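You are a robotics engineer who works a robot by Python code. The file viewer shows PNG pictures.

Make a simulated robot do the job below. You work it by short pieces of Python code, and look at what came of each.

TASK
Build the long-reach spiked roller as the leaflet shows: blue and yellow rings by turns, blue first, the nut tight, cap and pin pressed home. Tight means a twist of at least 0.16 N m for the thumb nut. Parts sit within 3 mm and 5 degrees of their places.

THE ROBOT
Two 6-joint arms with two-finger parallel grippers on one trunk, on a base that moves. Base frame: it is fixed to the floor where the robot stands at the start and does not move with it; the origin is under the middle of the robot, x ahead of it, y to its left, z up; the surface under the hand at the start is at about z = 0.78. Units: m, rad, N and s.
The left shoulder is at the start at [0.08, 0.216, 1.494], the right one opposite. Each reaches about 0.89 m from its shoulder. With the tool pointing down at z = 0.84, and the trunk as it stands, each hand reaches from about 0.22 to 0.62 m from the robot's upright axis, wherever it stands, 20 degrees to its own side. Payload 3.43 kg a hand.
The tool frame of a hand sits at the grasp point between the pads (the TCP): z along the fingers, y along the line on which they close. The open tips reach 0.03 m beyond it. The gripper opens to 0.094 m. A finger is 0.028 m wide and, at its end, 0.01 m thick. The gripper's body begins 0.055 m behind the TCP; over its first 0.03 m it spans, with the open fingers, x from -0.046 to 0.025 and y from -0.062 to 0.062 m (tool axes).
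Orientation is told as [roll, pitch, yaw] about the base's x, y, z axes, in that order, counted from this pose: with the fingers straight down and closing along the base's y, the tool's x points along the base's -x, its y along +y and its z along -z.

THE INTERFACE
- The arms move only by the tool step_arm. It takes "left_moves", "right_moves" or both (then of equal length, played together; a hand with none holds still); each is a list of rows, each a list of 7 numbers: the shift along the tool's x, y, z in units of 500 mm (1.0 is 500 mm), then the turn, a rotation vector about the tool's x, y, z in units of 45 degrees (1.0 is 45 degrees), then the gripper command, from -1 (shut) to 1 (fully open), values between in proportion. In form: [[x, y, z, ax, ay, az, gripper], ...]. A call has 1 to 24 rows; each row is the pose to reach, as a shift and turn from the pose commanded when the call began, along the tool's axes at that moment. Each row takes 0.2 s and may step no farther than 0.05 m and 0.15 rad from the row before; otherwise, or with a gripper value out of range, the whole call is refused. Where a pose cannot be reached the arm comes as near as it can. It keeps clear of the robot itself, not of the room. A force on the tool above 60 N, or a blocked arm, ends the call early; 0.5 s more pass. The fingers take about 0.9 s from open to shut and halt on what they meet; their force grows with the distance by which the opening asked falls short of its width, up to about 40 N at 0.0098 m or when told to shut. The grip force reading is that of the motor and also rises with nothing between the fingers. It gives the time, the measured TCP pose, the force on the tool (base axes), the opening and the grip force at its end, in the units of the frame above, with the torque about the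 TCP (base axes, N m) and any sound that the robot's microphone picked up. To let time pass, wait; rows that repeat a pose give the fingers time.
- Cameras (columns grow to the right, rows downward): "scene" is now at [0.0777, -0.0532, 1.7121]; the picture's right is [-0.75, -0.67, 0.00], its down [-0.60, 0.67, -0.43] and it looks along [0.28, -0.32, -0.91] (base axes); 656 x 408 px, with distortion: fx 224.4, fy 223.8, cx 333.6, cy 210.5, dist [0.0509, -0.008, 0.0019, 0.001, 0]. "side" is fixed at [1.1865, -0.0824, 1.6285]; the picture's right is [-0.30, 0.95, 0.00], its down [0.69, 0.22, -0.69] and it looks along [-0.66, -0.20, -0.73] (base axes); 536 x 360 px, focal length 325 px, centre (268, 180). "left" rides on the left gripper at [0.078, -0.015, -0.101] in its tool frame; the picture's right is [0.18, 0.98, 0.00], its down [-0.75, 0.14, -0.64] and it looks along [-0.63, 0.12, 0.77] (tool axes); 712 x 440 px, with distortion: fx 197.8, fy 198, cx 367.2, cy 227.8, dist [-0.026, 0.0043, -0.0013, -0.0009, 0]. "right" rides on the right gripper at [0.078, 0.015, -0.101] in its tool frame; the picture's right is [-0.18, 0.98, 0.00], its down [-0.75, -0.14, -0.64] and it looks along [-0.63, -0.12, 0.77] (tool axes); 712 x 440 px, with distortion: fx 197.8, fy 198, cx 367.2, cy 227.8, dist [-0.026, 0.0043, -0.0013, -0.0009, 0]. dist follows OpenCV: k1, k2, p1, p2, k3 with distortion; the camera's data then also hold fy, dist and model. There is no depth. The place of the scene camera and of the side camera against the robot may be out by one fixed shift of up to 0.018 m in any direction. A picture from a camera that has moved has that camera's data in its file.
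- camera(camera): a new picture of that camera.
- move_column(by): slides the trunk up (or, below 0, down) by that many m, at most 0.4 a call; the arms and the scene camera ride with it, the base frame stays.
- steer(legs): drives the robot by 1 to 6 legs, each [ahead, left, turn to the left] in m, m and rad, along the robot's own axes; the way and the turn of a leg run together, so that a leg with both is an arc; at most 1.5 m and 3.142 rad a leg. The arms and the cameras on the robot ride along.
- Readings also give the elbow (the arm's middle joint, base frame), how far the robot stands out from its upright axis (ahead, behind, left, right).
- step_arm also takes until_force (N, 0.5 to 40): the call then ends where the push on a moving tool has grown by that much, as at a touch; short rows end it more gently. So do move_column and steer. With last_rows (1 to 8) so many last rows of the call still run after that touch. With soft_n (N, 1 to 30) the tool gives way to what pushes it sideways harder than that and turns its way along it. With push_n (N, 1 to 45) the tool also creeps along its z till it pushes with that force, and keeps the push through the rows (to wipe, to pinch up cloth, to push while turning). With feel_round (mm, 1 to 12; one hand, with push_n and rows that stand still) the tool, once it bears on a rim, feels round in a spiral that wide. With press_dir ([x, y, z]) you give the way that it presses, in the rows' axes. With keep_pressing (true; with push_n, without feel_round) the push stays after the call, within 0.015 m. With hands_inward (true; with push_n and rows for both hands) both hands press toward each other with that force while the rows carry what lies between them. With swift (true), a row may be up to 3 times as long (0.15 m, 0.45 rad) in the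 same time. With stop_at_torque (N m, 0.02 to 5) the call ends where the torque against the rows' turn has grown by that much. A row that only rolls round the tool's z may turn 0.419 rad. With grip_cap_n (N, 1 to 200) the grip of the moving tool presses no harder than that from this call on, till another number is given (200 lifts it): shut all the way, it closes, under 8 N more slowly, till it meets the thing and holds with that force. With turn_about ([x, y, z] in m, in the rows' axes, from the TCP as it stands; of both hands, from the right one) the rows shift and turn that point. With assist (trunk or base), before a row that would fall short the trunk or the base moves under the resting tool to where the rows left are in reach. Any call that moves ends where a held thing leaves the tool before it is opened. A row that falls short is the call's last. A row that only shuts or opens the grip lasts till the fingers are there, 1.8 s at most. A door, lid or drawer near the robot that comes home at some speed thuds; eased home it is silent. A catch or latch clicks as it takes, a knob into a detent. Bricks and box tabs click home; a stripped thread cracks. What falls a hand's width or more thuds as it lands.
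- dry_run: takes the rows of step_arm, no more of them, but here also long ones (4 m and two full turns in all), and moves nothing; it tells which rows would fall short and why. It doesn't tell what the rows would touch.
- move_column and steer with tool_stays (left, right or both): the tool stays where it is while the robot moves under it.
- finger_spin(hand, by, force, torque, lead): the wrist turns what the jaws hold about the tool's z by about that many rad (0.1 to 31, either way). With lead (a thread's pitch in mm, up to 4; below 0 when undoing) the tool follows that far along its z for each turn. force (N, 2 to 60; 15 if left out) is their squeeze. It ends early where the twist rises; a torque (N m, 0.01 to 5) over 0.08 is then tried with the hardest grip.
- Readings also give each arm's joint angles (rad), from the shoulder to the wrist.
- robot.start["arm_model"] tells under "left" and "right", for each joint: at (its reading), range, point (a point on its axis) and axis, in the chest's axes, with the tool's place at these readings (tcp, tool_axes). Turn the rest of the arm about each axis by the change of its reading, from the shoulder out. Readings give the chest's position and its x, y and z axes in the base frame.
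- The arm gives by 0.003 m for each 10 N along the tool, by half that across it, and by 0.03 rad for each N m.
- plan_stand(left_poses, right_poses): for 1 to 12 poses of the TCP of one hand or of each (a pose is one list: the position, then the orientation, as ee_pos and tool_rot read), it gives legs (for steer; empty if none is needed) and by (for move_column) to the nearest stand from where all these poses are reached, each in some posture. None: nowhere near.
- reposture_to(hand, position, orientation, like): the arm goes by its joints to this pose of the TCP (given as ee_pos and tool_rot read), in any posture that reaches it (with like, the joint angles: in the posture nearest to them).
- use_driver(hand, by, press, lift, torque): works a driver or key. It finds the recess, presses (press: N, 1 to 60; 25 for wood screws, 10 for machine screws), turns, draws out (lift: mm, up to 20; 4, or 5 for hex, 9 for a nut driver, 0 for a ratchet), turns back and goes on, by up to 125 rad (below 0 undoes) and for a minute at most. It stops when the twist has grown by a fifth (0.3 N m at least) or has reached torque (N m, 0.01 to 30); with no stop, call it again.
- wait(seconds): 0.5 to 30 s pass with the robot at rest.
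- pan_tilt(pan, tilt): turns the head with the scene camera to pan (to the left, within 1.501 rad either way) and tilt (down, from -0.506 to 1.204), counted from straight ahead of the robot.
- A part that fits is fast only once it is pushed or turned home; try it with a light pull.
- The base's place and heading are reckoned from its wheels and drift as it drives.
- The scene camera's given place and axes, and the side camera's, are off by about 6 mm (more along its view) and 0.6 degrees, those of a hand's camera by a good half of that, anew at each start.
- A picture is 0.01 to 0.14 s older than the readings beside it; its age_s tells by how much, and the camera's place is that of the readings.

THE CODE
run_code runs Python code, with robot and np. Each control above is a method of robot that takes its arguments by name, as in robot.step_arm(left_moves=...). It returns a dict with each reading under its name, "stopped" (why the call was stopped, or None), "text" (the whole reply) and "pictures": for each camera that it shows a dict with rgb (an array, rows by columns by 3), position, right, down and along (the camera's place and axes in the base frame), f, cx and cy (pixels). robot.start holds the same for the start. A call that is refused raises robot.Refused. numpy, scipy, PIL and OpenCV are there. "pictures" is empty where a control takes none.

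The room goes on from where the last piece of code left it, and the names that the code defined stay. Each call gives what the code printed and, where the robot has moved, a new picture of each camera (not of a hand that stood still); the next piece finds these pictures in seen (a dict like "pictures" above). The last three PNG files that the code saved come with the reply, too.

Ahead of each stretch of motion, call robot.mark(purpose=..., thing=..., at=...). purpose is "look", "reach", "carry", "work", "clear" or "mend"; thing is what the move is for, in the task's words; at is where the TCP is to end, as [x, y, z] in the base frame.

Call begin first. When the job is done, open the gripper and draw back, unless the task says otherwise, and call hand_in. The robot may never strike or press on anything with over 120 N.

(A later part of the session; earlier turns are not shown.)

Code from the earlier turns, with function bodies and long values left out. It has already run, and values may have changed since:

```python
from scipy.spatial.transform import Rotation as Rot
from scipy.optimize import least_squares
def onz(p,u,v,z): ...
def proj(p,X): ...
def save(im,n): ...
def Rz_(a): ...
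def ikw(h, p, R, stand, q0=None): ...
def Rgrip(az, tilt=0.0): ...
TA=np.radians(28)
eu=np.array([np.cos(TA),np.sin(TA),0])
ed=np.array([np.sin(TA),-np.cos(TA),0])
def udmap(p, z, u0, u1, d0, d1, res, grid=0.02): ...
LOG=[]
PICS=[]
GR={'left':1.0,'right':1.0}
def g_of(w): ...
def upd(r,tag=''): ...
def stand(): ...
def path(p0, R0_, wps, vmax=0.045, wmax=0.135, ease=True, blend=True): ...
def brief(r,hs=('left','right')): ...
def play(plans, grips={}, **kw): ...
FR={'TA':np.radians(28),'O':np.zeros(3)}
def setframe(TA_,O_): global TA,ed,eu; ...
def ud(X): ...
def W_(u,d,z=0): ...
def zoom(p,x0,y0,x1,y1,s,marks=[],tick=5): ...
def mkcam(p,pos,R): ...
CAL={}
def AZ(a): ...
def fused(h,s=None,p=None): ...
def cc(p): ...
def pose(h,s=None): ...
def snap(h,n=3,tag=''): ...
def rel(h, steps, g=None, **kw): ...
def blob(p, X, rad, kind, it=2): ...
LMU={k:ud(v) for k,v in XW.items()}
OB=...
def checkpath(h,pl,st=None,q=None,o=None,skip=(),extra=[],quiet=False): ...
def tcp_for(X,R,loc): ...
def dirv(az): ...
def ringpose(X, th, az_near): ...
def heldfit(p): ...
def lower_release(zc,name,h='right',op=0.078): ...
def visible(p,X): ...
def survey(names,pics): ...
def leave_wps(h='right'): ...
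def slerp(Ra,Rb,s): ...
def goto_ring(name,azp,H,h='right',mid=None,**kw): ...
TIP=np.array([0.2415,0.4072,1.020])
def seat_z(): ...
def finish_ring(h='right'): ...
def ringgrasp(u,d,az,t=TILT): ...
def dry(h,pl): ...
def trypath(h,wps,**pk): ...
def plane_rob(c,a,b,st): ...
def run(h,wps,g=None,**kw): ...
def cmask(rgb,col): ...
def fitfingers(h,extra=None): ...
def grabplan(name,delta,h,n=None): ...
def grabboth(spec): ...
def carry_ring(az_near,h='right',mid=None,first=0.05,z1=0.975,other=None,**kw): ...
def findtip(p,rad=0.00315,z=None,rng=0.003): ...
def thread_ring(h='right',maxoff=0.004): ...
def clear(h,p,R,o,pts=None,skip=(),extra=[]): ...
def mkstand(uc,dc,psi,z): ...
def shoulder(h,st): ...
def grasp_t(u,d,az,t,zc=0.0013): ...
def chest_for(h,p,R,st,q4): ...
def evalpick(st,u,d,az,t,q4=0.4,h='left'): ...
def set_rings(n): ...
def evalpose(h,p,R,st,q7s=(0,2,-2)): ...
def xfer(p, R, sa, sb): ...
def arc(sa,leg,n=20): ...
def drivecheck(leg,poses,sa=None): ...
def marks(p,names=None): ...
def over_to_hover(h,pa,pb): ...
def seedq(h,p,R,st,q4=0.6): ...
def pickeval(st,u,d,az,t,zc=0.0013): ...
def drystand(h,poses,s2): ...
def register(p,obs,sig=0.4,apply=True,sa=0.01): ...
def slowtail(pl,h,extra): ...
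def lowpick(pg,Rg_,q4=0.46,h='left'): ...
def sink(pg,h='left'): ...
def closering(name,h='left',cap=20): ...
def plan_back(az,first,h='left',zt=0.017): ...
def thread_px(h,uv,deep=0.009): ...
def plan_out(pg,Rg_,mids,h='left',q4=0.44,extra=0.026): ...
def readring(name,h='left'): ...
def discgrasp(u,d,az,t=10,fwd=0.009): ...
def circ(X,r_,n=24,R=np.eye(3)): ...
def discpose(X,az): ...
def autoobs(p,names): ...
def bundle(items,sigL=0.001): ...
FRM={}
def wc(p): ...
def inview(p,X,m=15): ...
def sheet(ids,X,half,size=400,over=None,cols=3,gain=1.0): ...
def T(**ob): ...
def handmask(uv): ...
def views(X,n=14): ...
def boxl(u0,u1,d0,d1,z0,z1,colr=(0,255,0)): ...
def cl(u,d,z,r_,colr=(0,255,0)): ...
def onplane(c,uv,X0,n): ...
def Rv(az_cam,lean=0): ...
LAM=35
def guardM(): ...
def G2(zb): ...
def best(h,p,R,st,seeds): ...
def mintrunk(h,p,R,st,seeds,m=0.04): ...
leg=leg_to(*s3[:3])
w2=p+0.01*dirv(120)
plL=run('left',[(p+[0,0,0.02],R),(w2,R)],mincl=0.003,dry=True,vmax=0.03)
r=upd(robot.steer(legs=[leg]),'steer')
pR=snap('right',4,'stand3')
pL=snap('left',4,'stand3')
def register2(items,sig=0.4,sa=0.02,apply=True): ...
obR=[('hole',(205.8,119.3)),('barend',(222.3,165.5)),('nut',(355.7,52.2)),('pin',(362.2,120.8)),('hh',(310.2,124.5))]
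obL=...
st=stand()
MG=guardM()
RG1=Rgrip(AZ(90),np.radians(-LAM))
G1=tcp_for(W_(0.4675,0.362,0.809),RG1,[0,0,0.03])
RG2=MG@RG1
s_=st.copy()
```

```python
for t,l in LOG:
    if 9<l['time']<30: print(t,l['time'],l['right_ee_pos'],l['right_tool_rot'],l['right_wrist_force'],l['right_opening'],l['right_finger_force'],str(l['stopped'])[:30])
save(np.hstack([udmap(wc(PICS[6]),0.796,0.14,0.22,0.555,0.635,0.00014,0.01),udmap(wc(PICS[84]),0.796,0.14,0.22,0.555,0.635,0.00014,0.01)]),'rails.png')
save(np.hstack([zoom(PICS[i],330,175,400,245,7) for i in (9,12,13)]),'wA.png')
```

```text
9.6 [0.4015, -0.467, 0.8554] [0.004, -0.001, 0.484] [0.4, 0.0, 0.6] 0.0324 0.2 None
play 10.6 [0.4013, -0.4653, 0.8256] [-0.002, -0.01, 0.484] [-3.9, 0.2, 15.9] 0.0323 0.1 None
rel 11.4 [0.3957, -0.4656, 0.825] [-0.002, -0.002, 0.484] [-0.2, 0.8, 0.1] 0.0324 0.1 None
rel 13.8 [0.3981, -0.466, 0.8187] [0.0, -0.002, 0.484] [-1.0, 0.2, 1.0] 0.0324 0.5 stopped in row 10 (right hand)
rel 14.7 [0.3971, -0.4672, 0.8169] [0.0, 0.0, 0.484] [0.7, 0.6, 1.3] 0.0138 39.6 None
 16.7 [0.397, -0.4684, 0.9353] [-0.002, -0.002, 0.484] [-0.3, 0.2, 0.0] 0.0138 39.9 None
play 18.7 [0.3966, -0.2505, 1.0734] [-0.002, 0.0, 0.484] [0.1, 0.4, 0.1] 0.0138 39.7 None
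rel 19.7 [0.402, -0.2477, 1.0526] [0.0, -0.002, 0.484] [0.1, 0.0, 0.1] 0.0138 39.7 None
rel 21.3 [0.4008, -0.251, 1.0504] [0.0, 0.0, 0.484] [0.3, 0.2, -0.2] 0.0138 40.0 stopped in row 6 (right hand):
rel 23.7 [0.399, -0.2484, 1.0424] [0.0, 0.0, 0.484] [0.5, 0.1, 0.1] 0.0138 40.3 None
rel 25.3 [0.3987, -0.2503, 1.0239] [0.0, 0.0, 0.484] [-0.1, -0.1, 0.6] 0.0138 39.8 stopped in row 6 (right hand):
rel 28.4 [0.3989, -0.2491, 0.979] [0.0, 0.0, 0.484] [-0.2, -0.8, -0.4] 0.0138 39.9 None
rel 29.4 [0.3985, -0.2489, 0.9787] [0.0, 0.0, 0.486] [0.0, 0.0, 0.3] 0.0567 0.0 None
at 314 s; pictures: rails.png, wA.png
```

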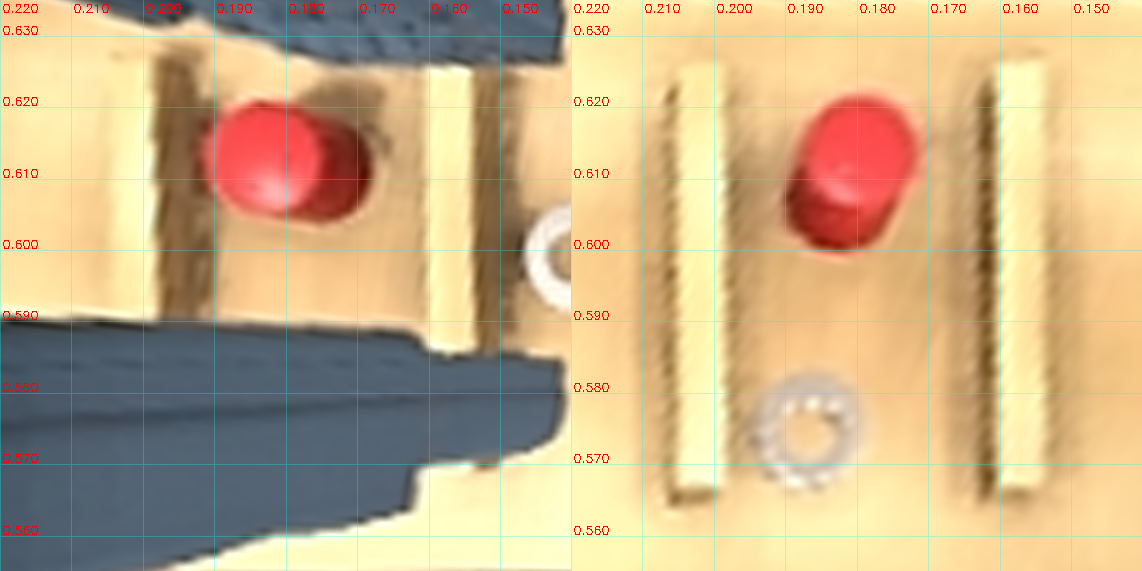

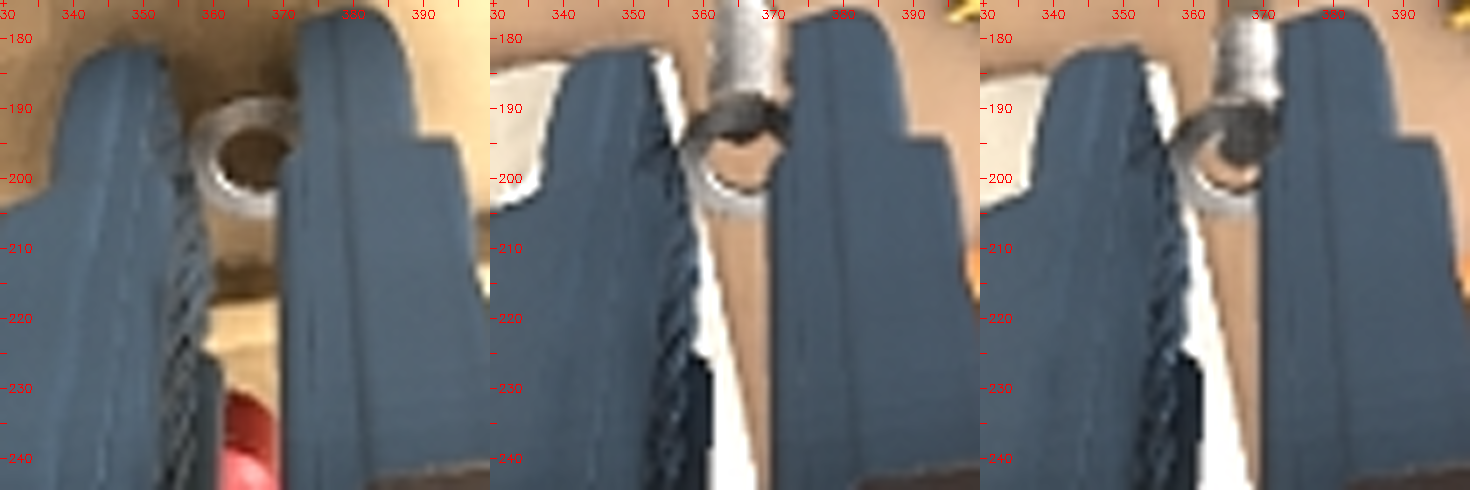

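```python
OB['guard']=(np.array([[0.4675+0.039*np.sin(a),d,0.7625+0.039*np.cos(a)] for d in np.arange(0.264,0.405,0.005) for a in np.linspace(-1.05,1.05,15)]),0.0005)
OB['socket']=(np.array([[0.4675+a,d,z] for d in np.arange(0.338,0.3785,0.004) for a in (-0.0087,0,0.0087) for z in (0.805,0.813,0.8216)]),0.0)
OB['rails']=(np.array([[u,d,z] for d in np.arange(0.565,0.628,0.003) for u in (0.154,0.160,0.1985,0.2045) for z in (0.79,0.796)]),0.0)
OB['bar']=(np.array([[u,0.4073+a,0.905] for u in np.arange(-0.053,0.19,0.004) for a in (-0.002,0.002)]),0.005)
OB['pin']=(np.array([[-0.0131,0.599,z] for z in (0.80,0.81,0.818)]),0.0105)
OB['nut']=(np.array([[0.0815+0.01*np.cos(a),0.5945+0.01*np.sin(a),0.794] for a in np.linspace(0,6.28,16)]),0.0055)
gw=W_(0.180,0.5776,0.818); RW=Rv(0); zW=1.388; Hw=st[3]-zW+0.026
p,R=pose('right'); plR=run('right',[(p+0.55*(gw-p)*[1,1,0]+[0,0,-0.03],slerp(R,RW,0.6)),(gw+[0,0,Hw],RW)],dry=True,vmax=0.04)
RGw=Rgrip(AZ(90),np.radians(-24)); pw=G1+[0,0,0.205]-0.012*ed
p,R=pose('left'); plL=run('left',[(p+0.5*(pw-p)+0.02*dirv(-20),slerp(R,RGw,0.45)),(pw,RGw)],dry=True)
s_=st.copy(); s_[3]=1.33
for h,pl_ in (('left',plL),('right',plR)):
    q=checkpath(h,pl_,quiet=True)[-1][0]; s_[3]=1.33 if h=='left' else zW; P_,R_=xfer(*pl_[-1],st,s_); q,e,pts=ikw(h,P_,R_,s_,q)
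    print(h,ud(P_),{k:(round(float(v[0]),3),v[1]) for k,v in clear(h,P_,R_,0.03,pts).items() if v[0]<0.06})
print(len(plL),len(plR))
```

```text
right rows 9 err 0.0000 margin [1.46 1.3  0.71 2.61 0.08 0.5 ] end q [-0.4   0.62  0.    0.85  0.   -1.48  2.5 ] {}
left rows 17 err 0.0039 margin [1.69 1.02 0.34 2.51 0.   0.57] end q [ 0.18  0.6   0.    1.09 -0.29 -2.   -0.79] {}
Traceback (most recent call last):
  File "code149", line 10, in <module>
    p,R=pose('left'); plL=run('left',[(p+0.5*(pw-p)+0.02*dirv(-20),slerp(R,RGw,0.45)),(pw,RGw)],dry=True)
                          ~~~^^^^^^^^^^^^^^^^^^^^^^^^^^^^^^^^^^^^^^^^^^^^^^^^^^^^^^^^^^^^^^^^^^^^^^^^^^^^
  File "code67", line 5, in run
    pl=_run0(h,wps,dry=True,**pk); t=dry(h,pl)
  File "code47", line 15, in run
    assert em<0.002 and min(v[0] for v in cl.values())>=mincl,'path not ok'
           ^^^^^^^^^^^^^^^^^^^^^^^^^^^^^^^^^^^^^^^^^^^^^^^^^^
AssertionError: path not ok
at 314 s; pictures: scene, side
```

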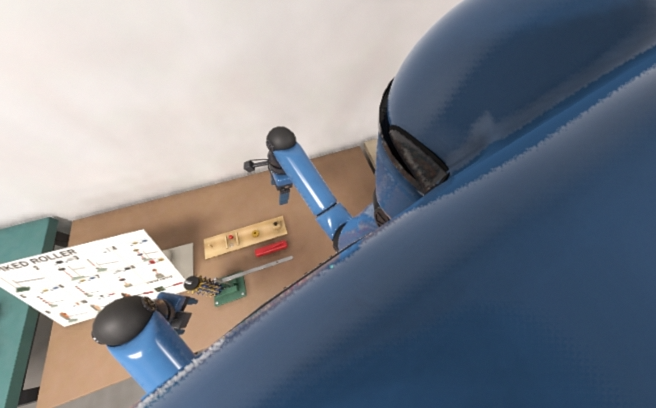

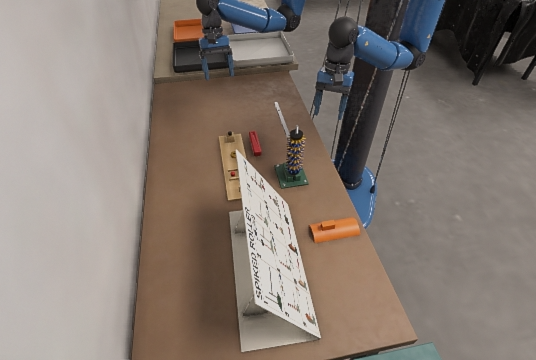

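```python
pw=G1+[0,0,0.182]; p,R=pose('left')
for mid,Rm in (((0.38,0.345,1.03),Rgrip(AZ(140),np.radians(0))),):
    wp=[(W_(*mid),Rm),(W_(0.445,0.37,1.02),Rgrip(AZ(108),np.radians(-16))),(pw,RG1)]
    pl=path(p,R,wp); o=checkpath('left',pl); print([round(float(x[0][5]),2) for x in o]); print(dry('left',pl))
plL=pl
for h,pl_,z in (('left',plL,1.36),('right',plR,zW)):
    q=checkpath(h,pl_,quiet=True)[-1][0]; s_=st.copy(); s_[3]=z; P_,R_=xfer(*pl_[-1],st,s_); q,e,pts=ikw(h,P_,R_,s_,q)
    print(h,ud(P_),{k:(round(float(v[0]),3),v[1]) for k,v in clear(h,P_,R_,0.03,pts).items() if v[0]<0.06})
print({k:(round(float(v[0]),3),v[1]) for k,v in clear('left',G1,RG1,0.04,None).items() if v[0]<0.06})
```

```text
left rows 19 err 0.0000 dq 0.20 margin [1.68 1.02 0.34 2.49 0.04 0.58] end q [ 0.13  0.79  0.    0.6  -0.38 -1.88 -0.68] 
   near: {'rings': (0.048, 'tip'), 'disc': (0.05, 'tip')}
[-1.97, -1.97, -1.97, -1.97, -1.96, -1.96, -1.96, -1.95, -1.94, -1.93, -1.93, -1.92, -1.91, -1.91, -1.91, -1.92, -1.92, -1.9, -1.88]
every row is in reach
left [0.4675 0.3792 0.8706] {'leaflet': (0.044, 'wrist'), 'guard': (0.038, 'tip'), 'socket': (0.018, 'tip')}
right [0.18   0.5776 0.844 ] {'leaflet': (0.053, 'cam'), 'cap': (0.011, 'tip'), 'rails': (0.019, 'tip')}
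{'leaflet': (0.026, 'wrist'), 'guard': (0.004, 'tip'), 'socket': (0.011, 'tip')}
at 314 s; pictures: scene, side
```

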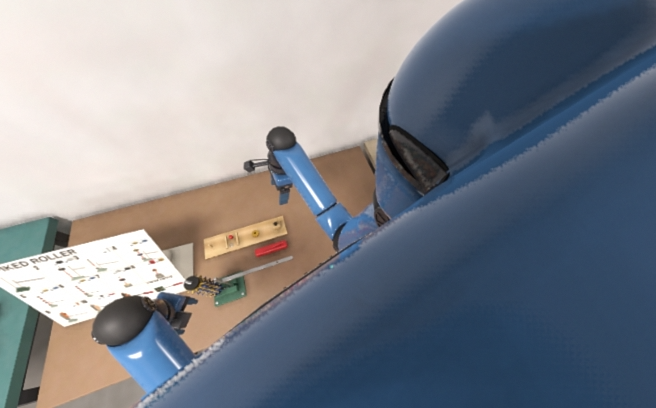

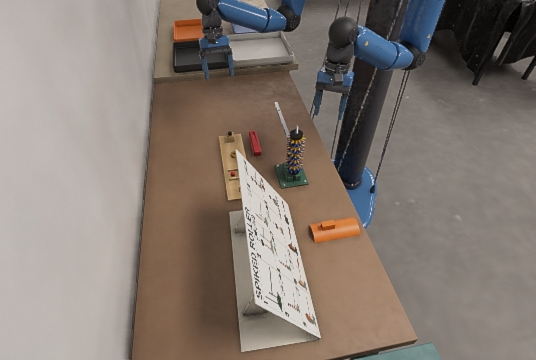

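```python
robot.mark(purpose='reach',thing='washer',at=list(gw))
p,R=pose('right'); plR=run('right',[(p+0.55*(gw-p)*[1,1,0]+[0,0,-0.03],slerp(R,RW,0.6)),(gw+[0,0,Hw],RW)],dry=True,vmax=0.025)
r=play({'left':plL,'right':plR},{'right':g_of(0.025),'left':g_of(0.045)},grip_cap_n=200); assert not r['stopped']
dz=pose('right')[0][2]-0.818-0.027
r=upd(robot.move_column(by=-float(dz)),'col'); brief(r)
p=snap('right',5,'wB hover'); pLg=snap('left',5,'guard wait'); c=cc(p)
ov=cl(*LMU['wB'],0.008)+cl(*LMU['cap'],0.0077)+boxl(0.154,0.160,0.565,0.627,0.788,0.796,(0,0,255))+boxl(0.1985,0.2045,0.565,0.627,0.788,0.796,(0,0,255))
save(np.hstack([sheet([len(PICS)-2],W_(0.18,0.59,0.79),0.045,size=700,over=ov,cols=1),sheet([len(PICS)-1],W_(0.4675,0.345,0.81),0.06,size=700,over=boxl(0.4588,0.4762,0.338,0.378,0.801,0.8216),cols=1)]),'wB.png')
```

```text
right rows 13 err 0.0000 margin [1.46 1.3  0.71 2.61 0.08 0.5 ] end q [-0.4   0.62  0.    0.85  0.   -1.48  2.5 ] {}
t 320.6 stopped None chest z 1.3903 {}
  left ud [0.4649 0.3784 0.9018] rot [0.001, 0.609, -1.098] F [-0.2, 0.6, -0.3] T [0.01, -0.05, -0.04] open 0.0457 grip 0.1 q [0.129, 0.785, 0.0, 0.613, -0.377, -1.881, -0.684]
  right ud [0.1766 0.5792 0.8445] rot [-0.002, 0.007, -2.665] F [-0.6, 0.0, -0.4] T [0.0, -0.01, 0.01] open 0.0251 grip 0.0 q [-0.4, 0.62, 0.0, 0.857, 0.005, -1.473, 2.494]
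at 321 s; pictures: scene, right, left, side, wB.png
```

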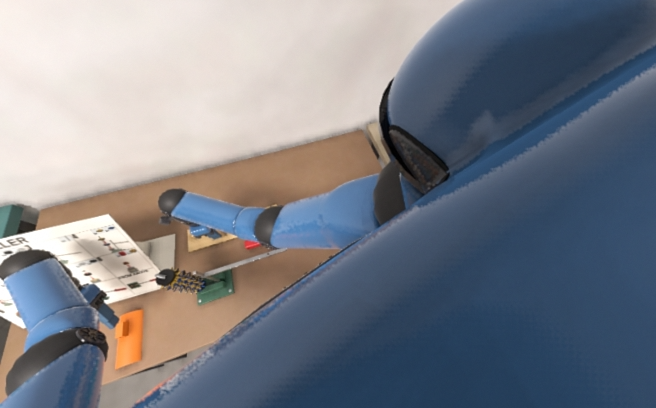

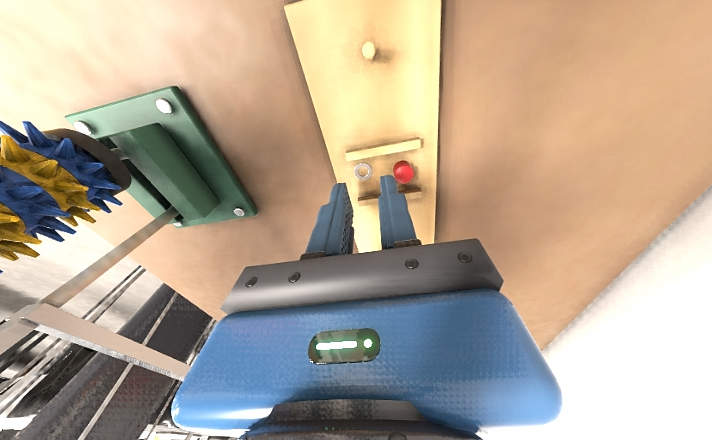

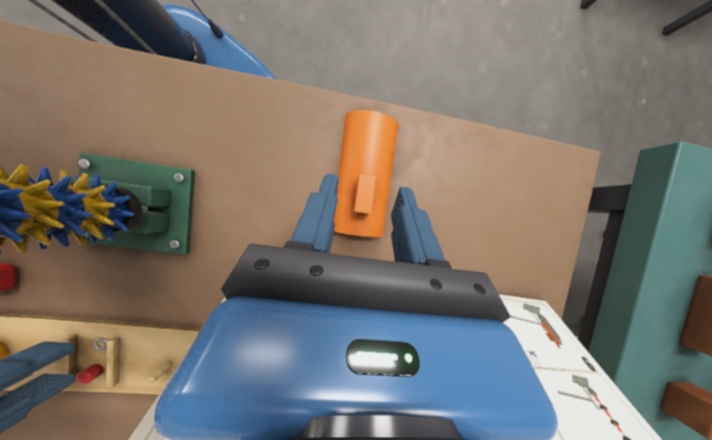

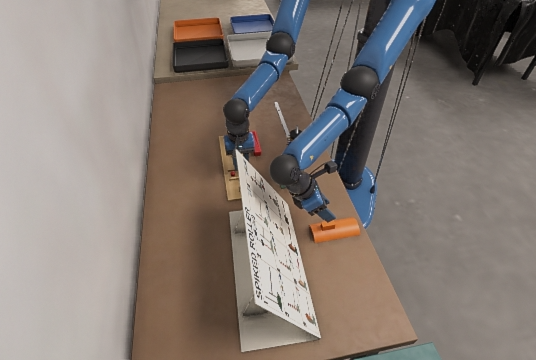

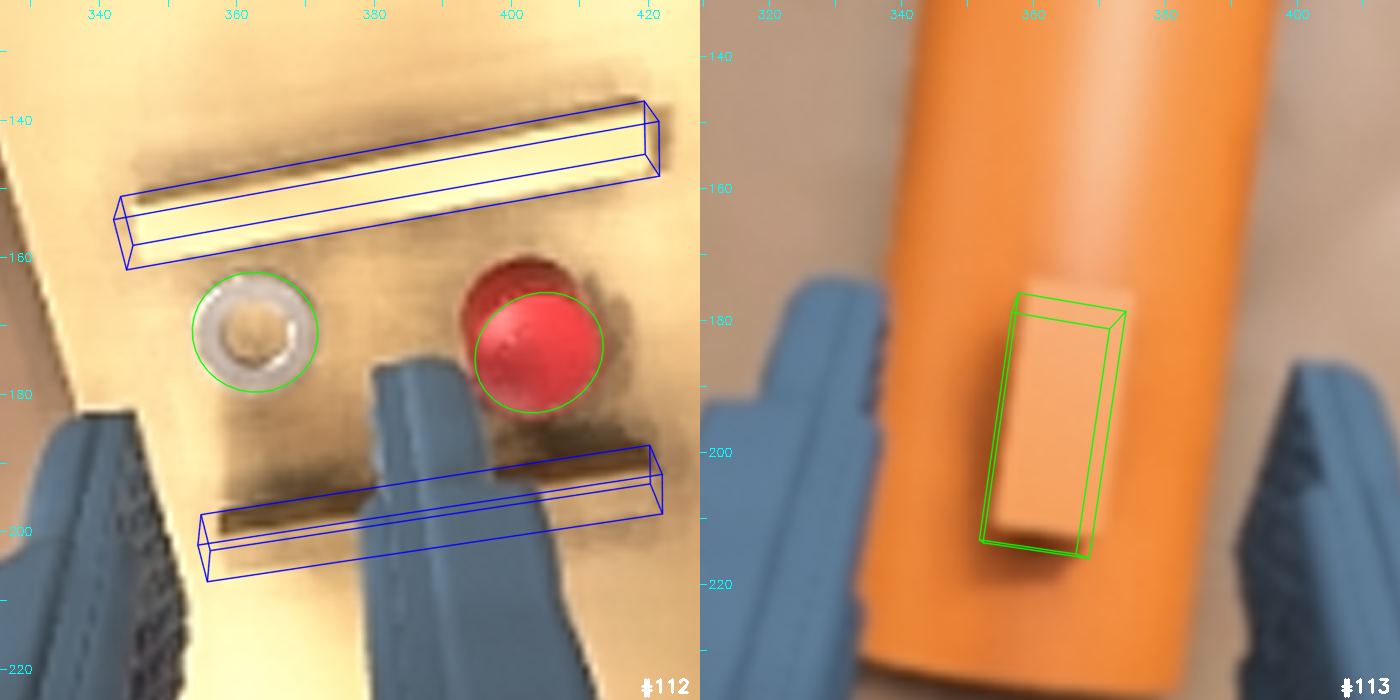

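```python
P_,R_=pose('right'); tg=W_(0.1805,0.5776,0); pl=[]
for z,s in ((0.841,0.6),(0.836,1),(0.831,1),(0.827,1),(0.824,1),(0.822,1),(0.8205,1),(0.8193,1),(0.8183,1),(0.8173,1),(0.8163,1),(0.8153,1)):
    q=P_+(tg-P_)*s; q[2]=z; pl.append((q,slerp(R_,RW,s)))
r=play({'right':pl},until_force=2.5); brief(r,['right']); P_,R_=pose('right'); print(ud(P_))
p=snap('right',4,'wB touch'); save(sheet([len(PICS)-1],W_(0.18,0.585,0.79),0.035,size=700,over=ov,cols=1),'wB.png')
```

```text
t 323.5 stopped stopped in row 12 (right hand): the force on the tool changed by as much as was asked; the commanded pose now lies on the row's line, as far along as the tool got chest z 1.3902 {}
  right ud [0.1832 0.5783 0.8175] rot [0.002, -0.005, -2.662] F [-0.1, -0.1, 1.8] T [0.02, 0.03, 0.01] open 0.0251 grip 0.0 q [-0.41, 0.688, 0.0, 0.648, -0.005, -1.337, 2.505]
  >> ["right joints allow a turn about the tool's z of: [0.349, -5.411]", "stopped in row 12 (right hand): the force on the tool changed by as much as was asked; the commanded pose now lies on the row's line, as far along as the tool got"]
[0.183  0.5783 0.818 ]
at 324 s; pictures: scene, right, side, wB.png
```

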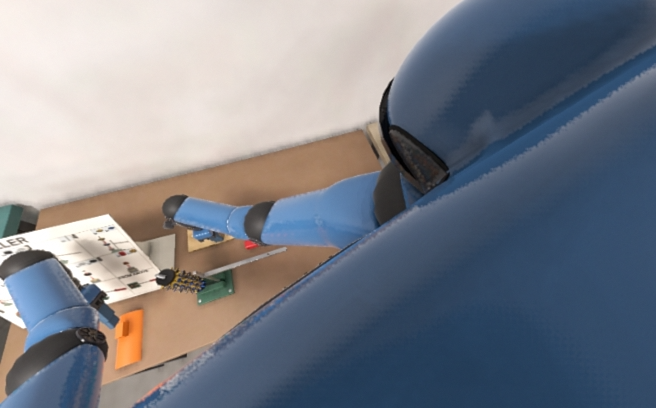

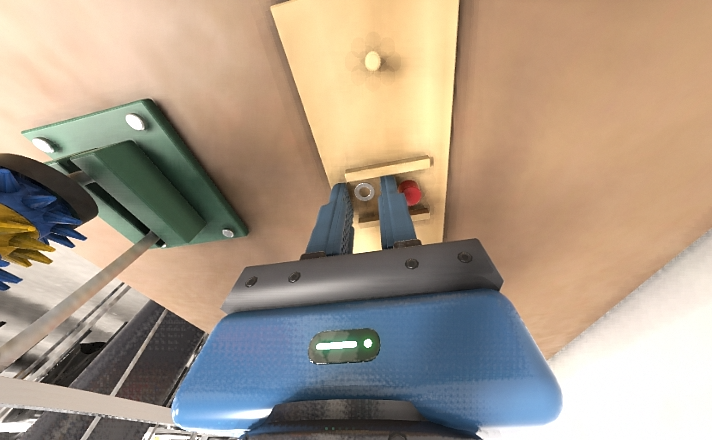

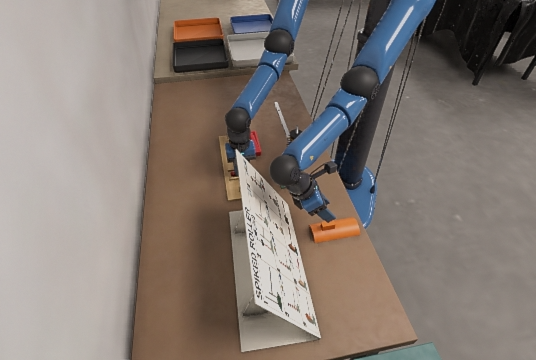

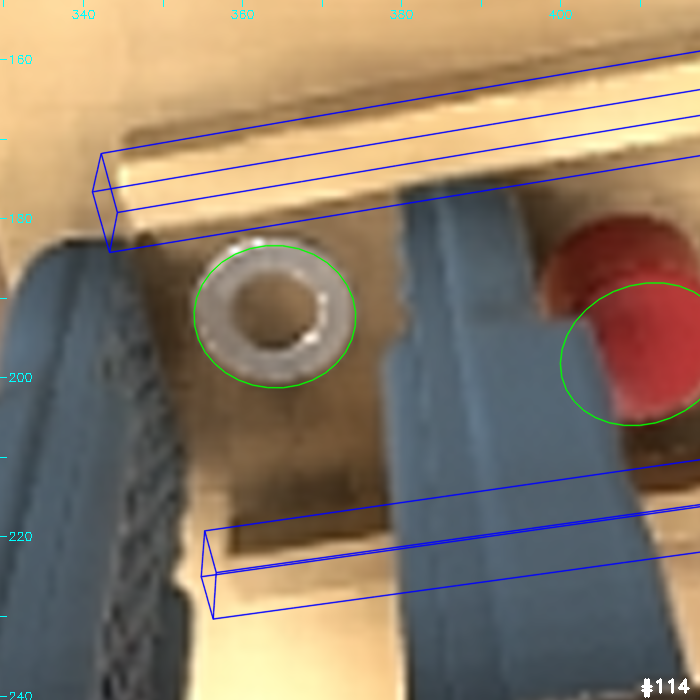

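```python
r=rel('right',[[0,0,0]],g=-1,grip_cap_n=200); brief(r,['right'])
pW=snap('right',5,'wB grip')
if 0.012<r['right_opening']<0.016:
    robot.mark(purpose='carry',thing='washer',at=list(W_(TIP[0],TIP[1],1.02)))
    r=upd(robot.move_column(by=0.112),'col'); brief(r,['right'])
    pW2=snap('right',5,'wB lifted')
    save(np.hstack([zoom(q,345,172,390,217,14) for q in (pW,pW2)]),'wB.png')
```

```text
t 324.6 stopped None chest z 1.3903 {}
  right ud [0.1821 0.5777 0.821 ] rot [0.0, -0.003, -2.662] F [-1.3, 1.1, 5.0] T [0.08, 0.01, 0.05] open 0.0 grip 29.1 q [-0.41, 0.677, 0.0, 0.672, -0.003, -1.351, 2.505]
  >> ["right joints allow a turn about the tool's z of: [0.349, -5.411]"]
at 325 s; pictures: scene, right, side
```

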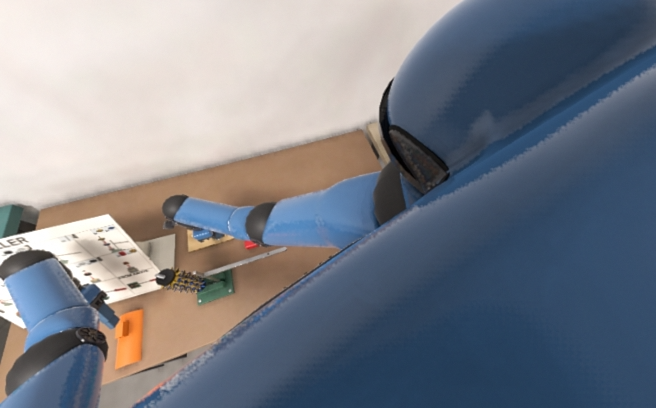

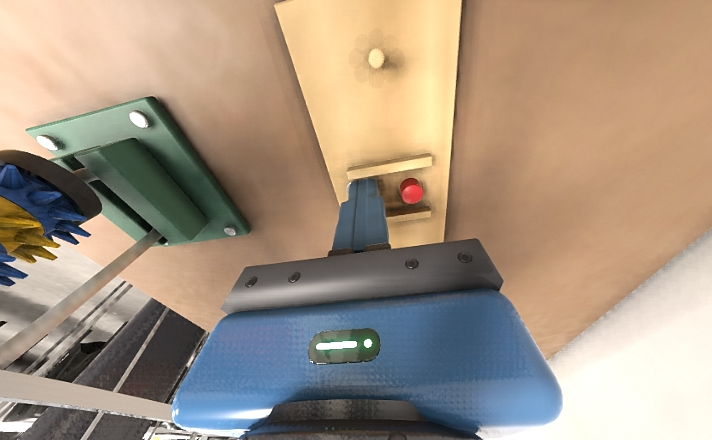

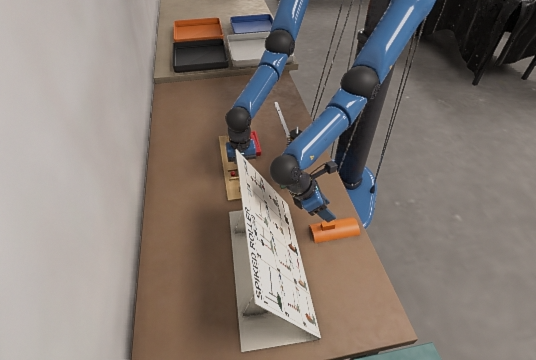

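```python
pl2=snap('left',6,'wB missed')
save(np.hstack([zoom(pl2,40,315,140,405,7),zoom(pW,330,155,420,245,7)]),'wB.png')
```

```text
at 325 s; pictures: wB.png
```

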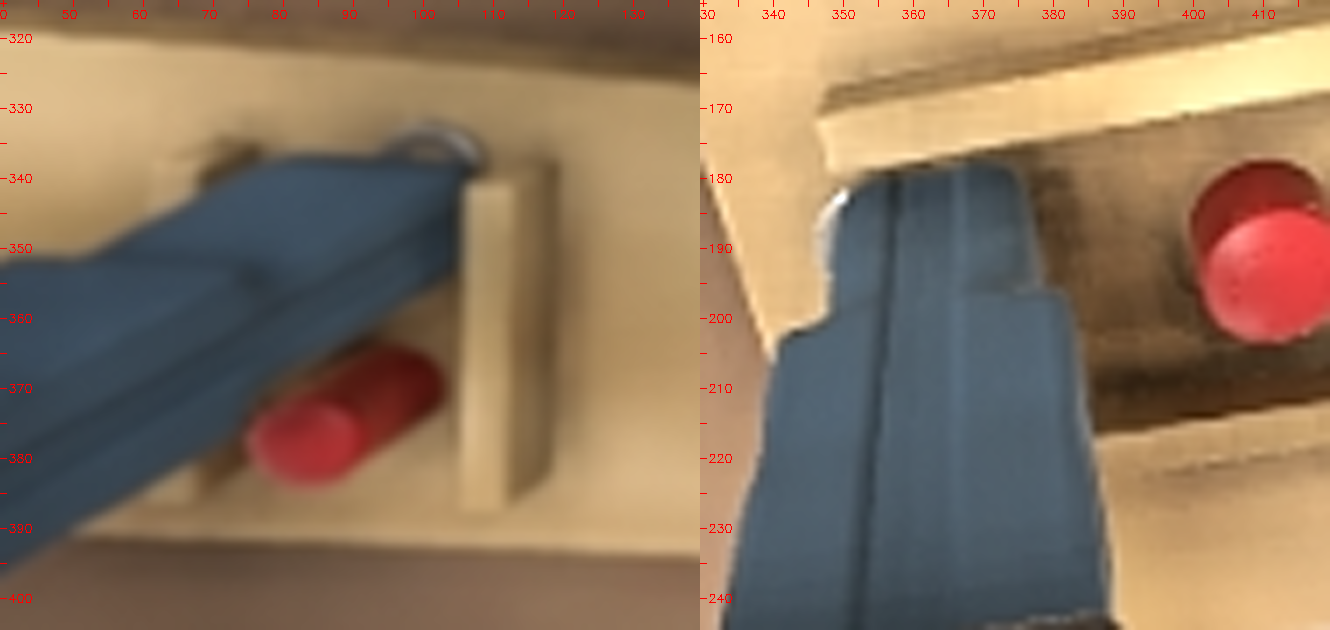

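```python
robot.mark(purpose='mend',thing='washer',at=list(W_(0.181,0.571,0.818)))
P_,R_=pose('right'); up=np.array([0,0,1.])
pl=[(P_+0.006*up,R_),(P_+0.009*up-0.003*ed-0.001*eu,R_),(P_+0.009*up-0.006*ed-0.0015*eu,R_),(P_+0.009*up-0.006*ed-0.0015*eu,R_)]
r=play({'right':pl},{'right':[-1,g_of(0.026),g_of(0.026),g_of(0.026)]}); brief(r,['right'])
p=snap('right',5,'wB again'); c=cc(p)
save(zoom(p,335,160,405,220,12),'wB.png')
```

```text
t 325.5 stopped None chest z 1.3903 {}
  right ud [0.1804 0.5708 0.8287] rot [0.002, -0.003, -2.662] F [0.4, 0.6, -0.3] T [0.0, 0.01, 0.02] open 0.0262 grip 0.0 q [-0.417, 0.634, 0.0, 0.775, -0.003, -1.41, 2.512]
  >> ["right joints allow a turn about the tool's z of: [0.349, -5.411]"]
at 326 s; pictures: scene, right, side, wB.png
```

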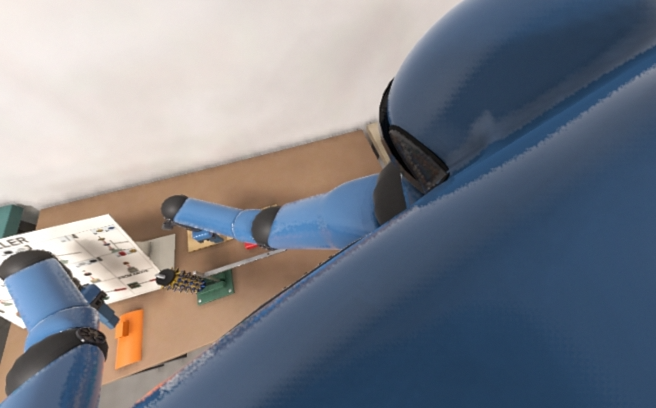

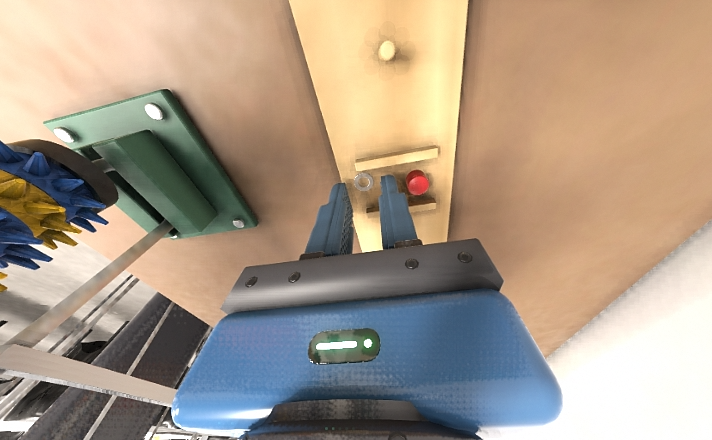

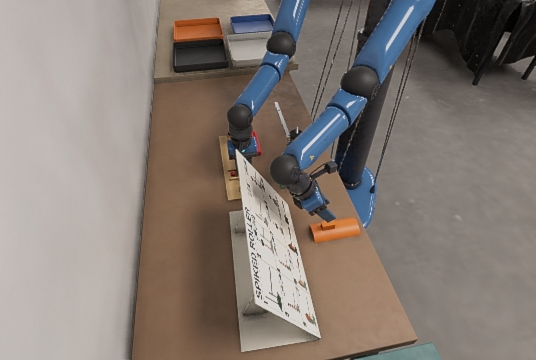

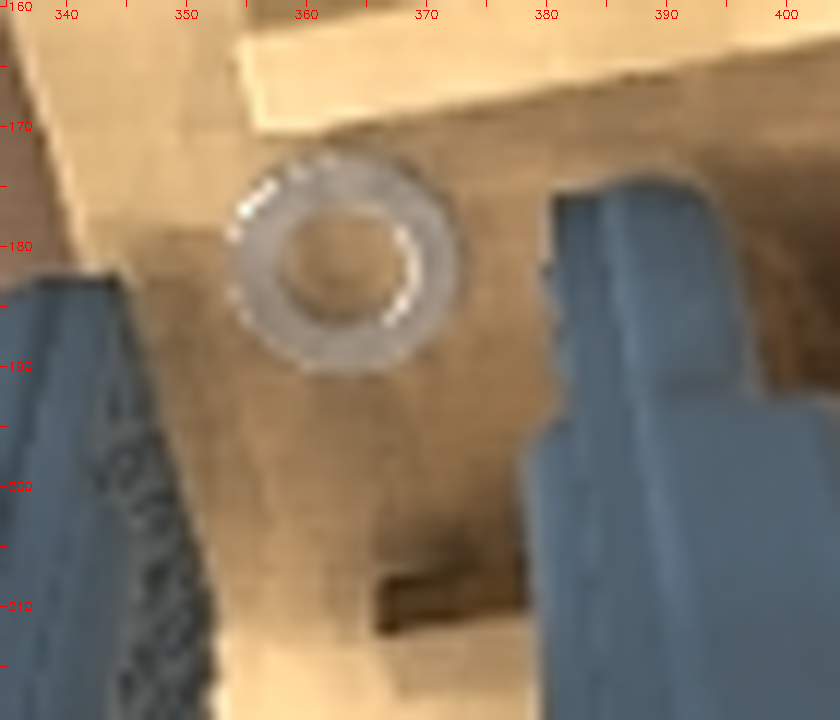

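```python
Xw=onz(c,363.1,181.6,0.7893); print(ud(Xw)); P_,R_=pose('right'); tg=W_(0.1815,ud(Xw)[1],0); pl=[]
for z,s in ((0.825,0.7),(0.822,1),(0.8205,1),(0.8193,1),(0.8183,1),(0.8175,1),(0.8167,1),(0.8159,1),(0.8151,1),(0.8143,1),(0.8135,1)):
    q=P_+(tg-P_)*s; q[2]=z; pl.append((q,slerp(R_,RW,s)))
r=play({'right':pl},until_force=4); brief(r,['right']); print(ud(pose('right')[0]))
p=snap('right',4,'wB touch2'); X=onz(cc(p),*blob(p,Xw,0.004,'dark'),0.7893); save(zoom(p,335,160,405,220,12),'wB.png')
```

```text
[0.1872 0.5702 0.7893]
t 327.5 stopped stopped in row 8 (right hand): the force on the tool changed by as much as was asked; the commanded pose now lies on the row's line, as far along as the tool got chest z 1.3903 {}
  right ud [0.1824 0.5702 0.8172] rot [-0.001, -0.005, -2.672] F [0.7, -0.2, 0.3] T [0.02, -0.01, 0.01] open 0.0262 grip 0.0 q [-0.422, 0.658, 0.0, 0.702, -0.003, -1.363, 2.524]
  >> ["right joints allow a turn about the tool's z of: [0.349, -5.411]", "stopped in row 8 (right hand): the force on the tool changed by as much as was asked; the commanded pose now lies on the row's line, as far along as the tool got"]
[0.1824 0.5698 0.8177]
at 328 s; pictures: scene, right, side, wB.png
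```

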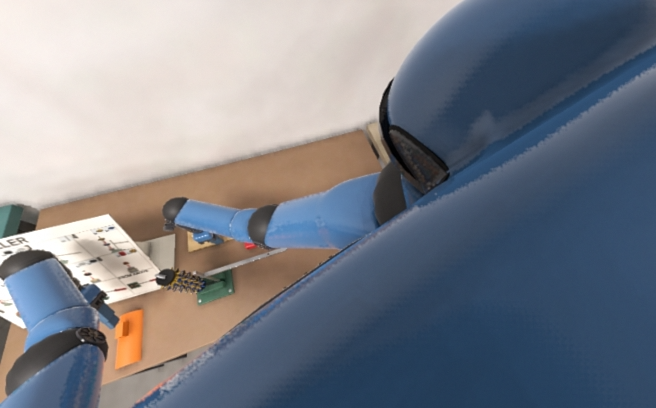

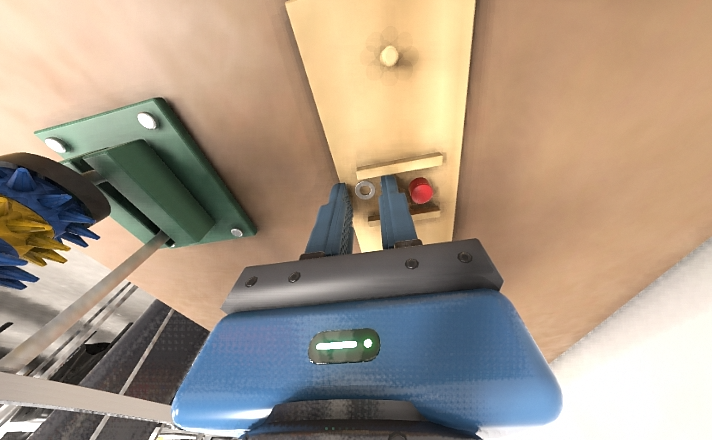

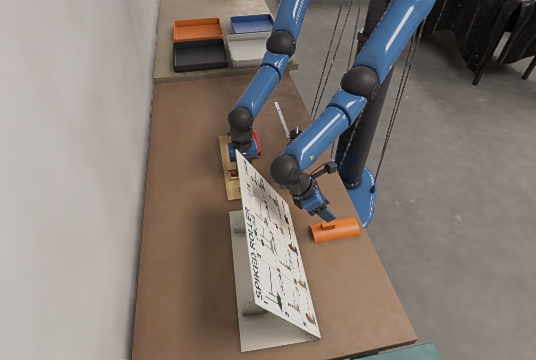

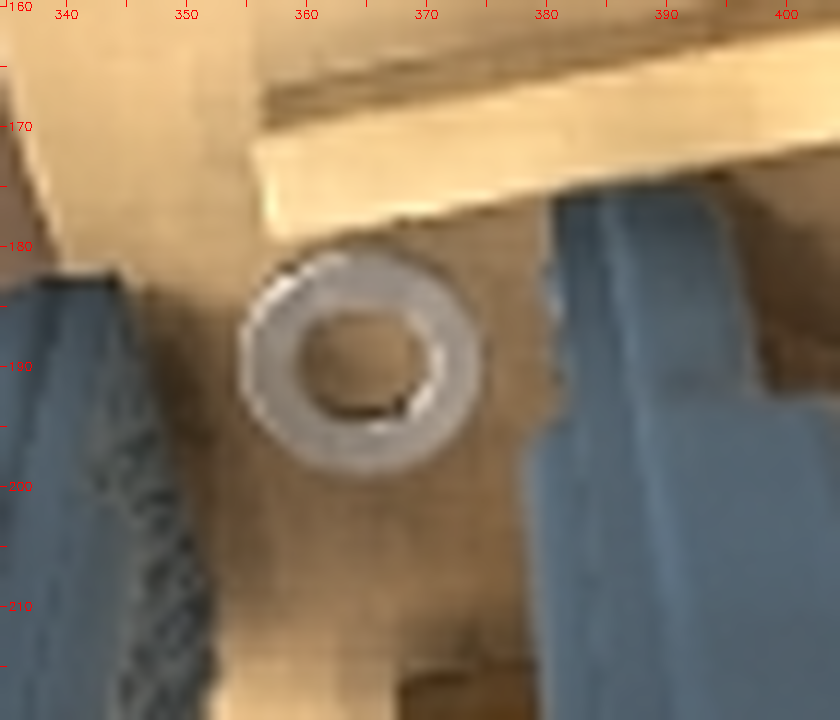

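```python
P_,R_=pose('right'); q=P_-[0,0,0.001]
r=play({'right':[(q,R_),(q,R_)]},{'right':[GR['right'],-1]},grip_cap_n=14); brief(r,['right'])
pW=snap('right',5,'wB grip'); save(zoom(pW,335,160,405,220,12),'wB.png')
```

```text
t 329.2 stopped None chest z 1.3903 {}
  right ud [0.1822 0.5704 0.8171] rot [-0.001, -0.005, -2.672] F [0.0, -0.1, 2.0] T [-0.03, 0.0, 0.0] open 0.0145 grip 11.2 q [-0.421, 0.658, 0.0, 0.703, -0.002, -1.363, 2.522]
  >> ["right joints allow a turn about the tool's z of: [0.349, -5.411]"]
at 329 s; pictures: scene, right, side, wB.png
```

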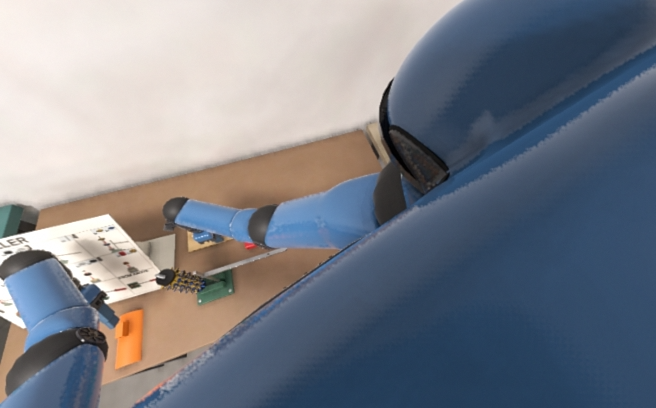

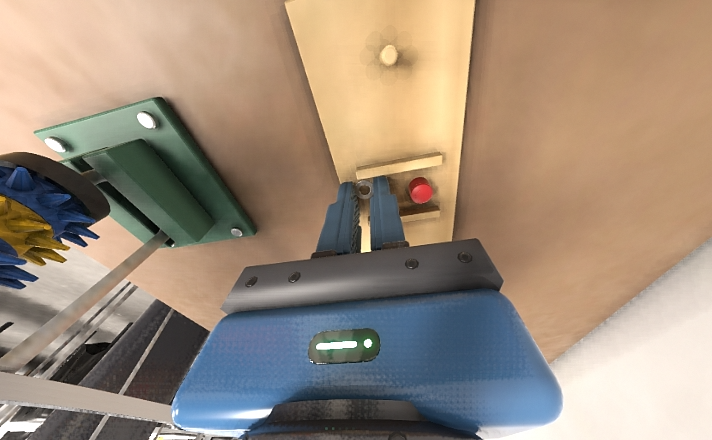

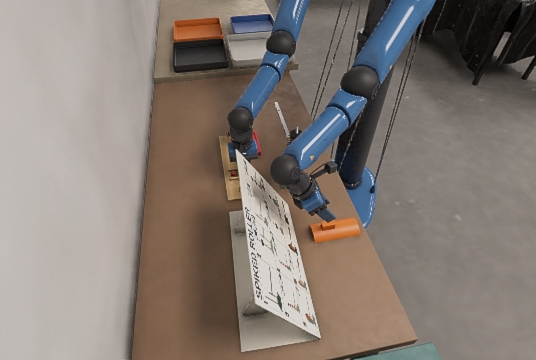

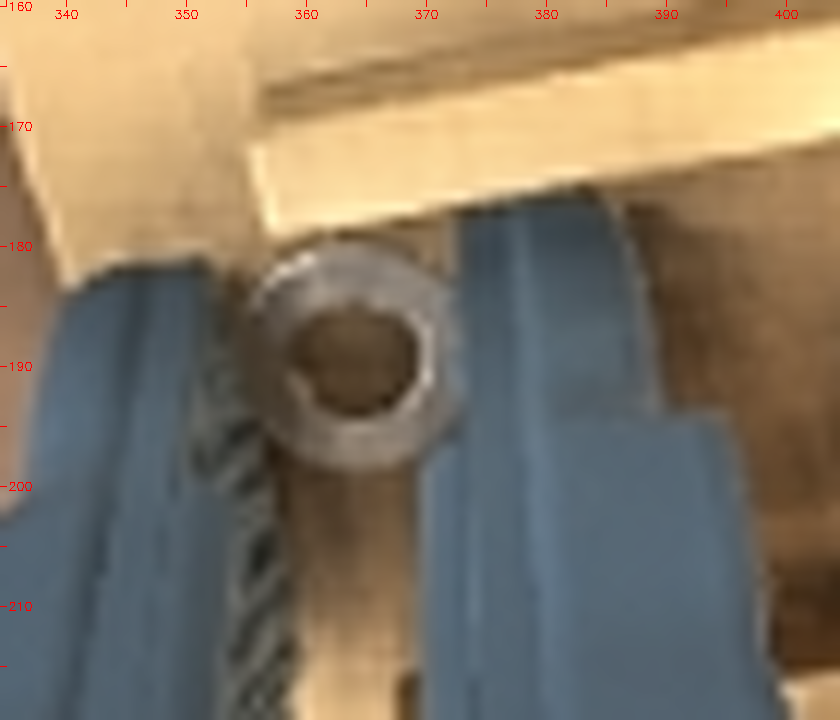

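```python
robot.mark(purpose='carry',thing='washer',at=list(W_(TIP[0],TIP[1],1.02)))
r=upd(robot.move_column(by=0.114),'col'); print(r['chest position'],r['right_opening'],r['right_finger_force']); assert r['right_opening']>0.013
P0,R0=fused('right',pW['st'],pW); cW=R0.T@(onplane(cc(pW),(364.2,189.4),P0+0.0292*R0[:,2],R0[:,2])-P0); print(cW)
RA=Rv(-25); pa=W_(TIP[0],TIP[1],1.0204+0.0008+0.006)-RA@cW
p,R=pose('right'); m1=p+0.25*(pa-p); m1[2]=1.02; m2=p+0.8*(pa-p); m2[2]=1.071
pl=run('right',[(m1,slerp(R,RA,0.3)),(m2,slerp(R,RA,0.9)),(pa+[0,0,0.007],RA)],dry=True,mincl=0.004,vmax=0.035)+[(pa+[0,0,0.002],RA),(pa,RA)]
r=play({'right':pl}); brief(r,['right'])
p=snap('right',5,'wB over'); c=cc(p); P_,R_=pose('right')
save(zoom(p,340,160,390,210,14,marks(p)+[(proj(c,circ(P_+R_@cW,0.0042,12)),(255,0,0),2)]),'wB.png')
```

```text
[-0.0836, -0.1167, 1.5028] 0.0145 11.0
[ 0.0053 -0.0001  0.0292]
right rows 9 err 0.0000 margin [1.13 1.53 0.75 2.86 0.11 0.49] end q [-0.73  0.53  0.    1.35  0.   -1.88  2.39] {'axle': (0.011, 'tip'), 'rings': (0.035, 'tip')}
t 333.8 stopped None chest z 1.5029 {}
  right ud [0.2366 0.4081 1.0563] rot [0.0, 0.004, -2.232] F [-1.1, 0.3, 0.1] T [-0.01, 0.0, 0.03] open 0.0145 grip 11.6 q [-0.733, 0.52, 0.0, 1.342, 0.002, -1.859, 2.396]
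  >> ["right joints allow a turn about the tool's z of: [0.524, -5.411]"]
at 334 s; pictures: scene, right, left, side, wB.png
```

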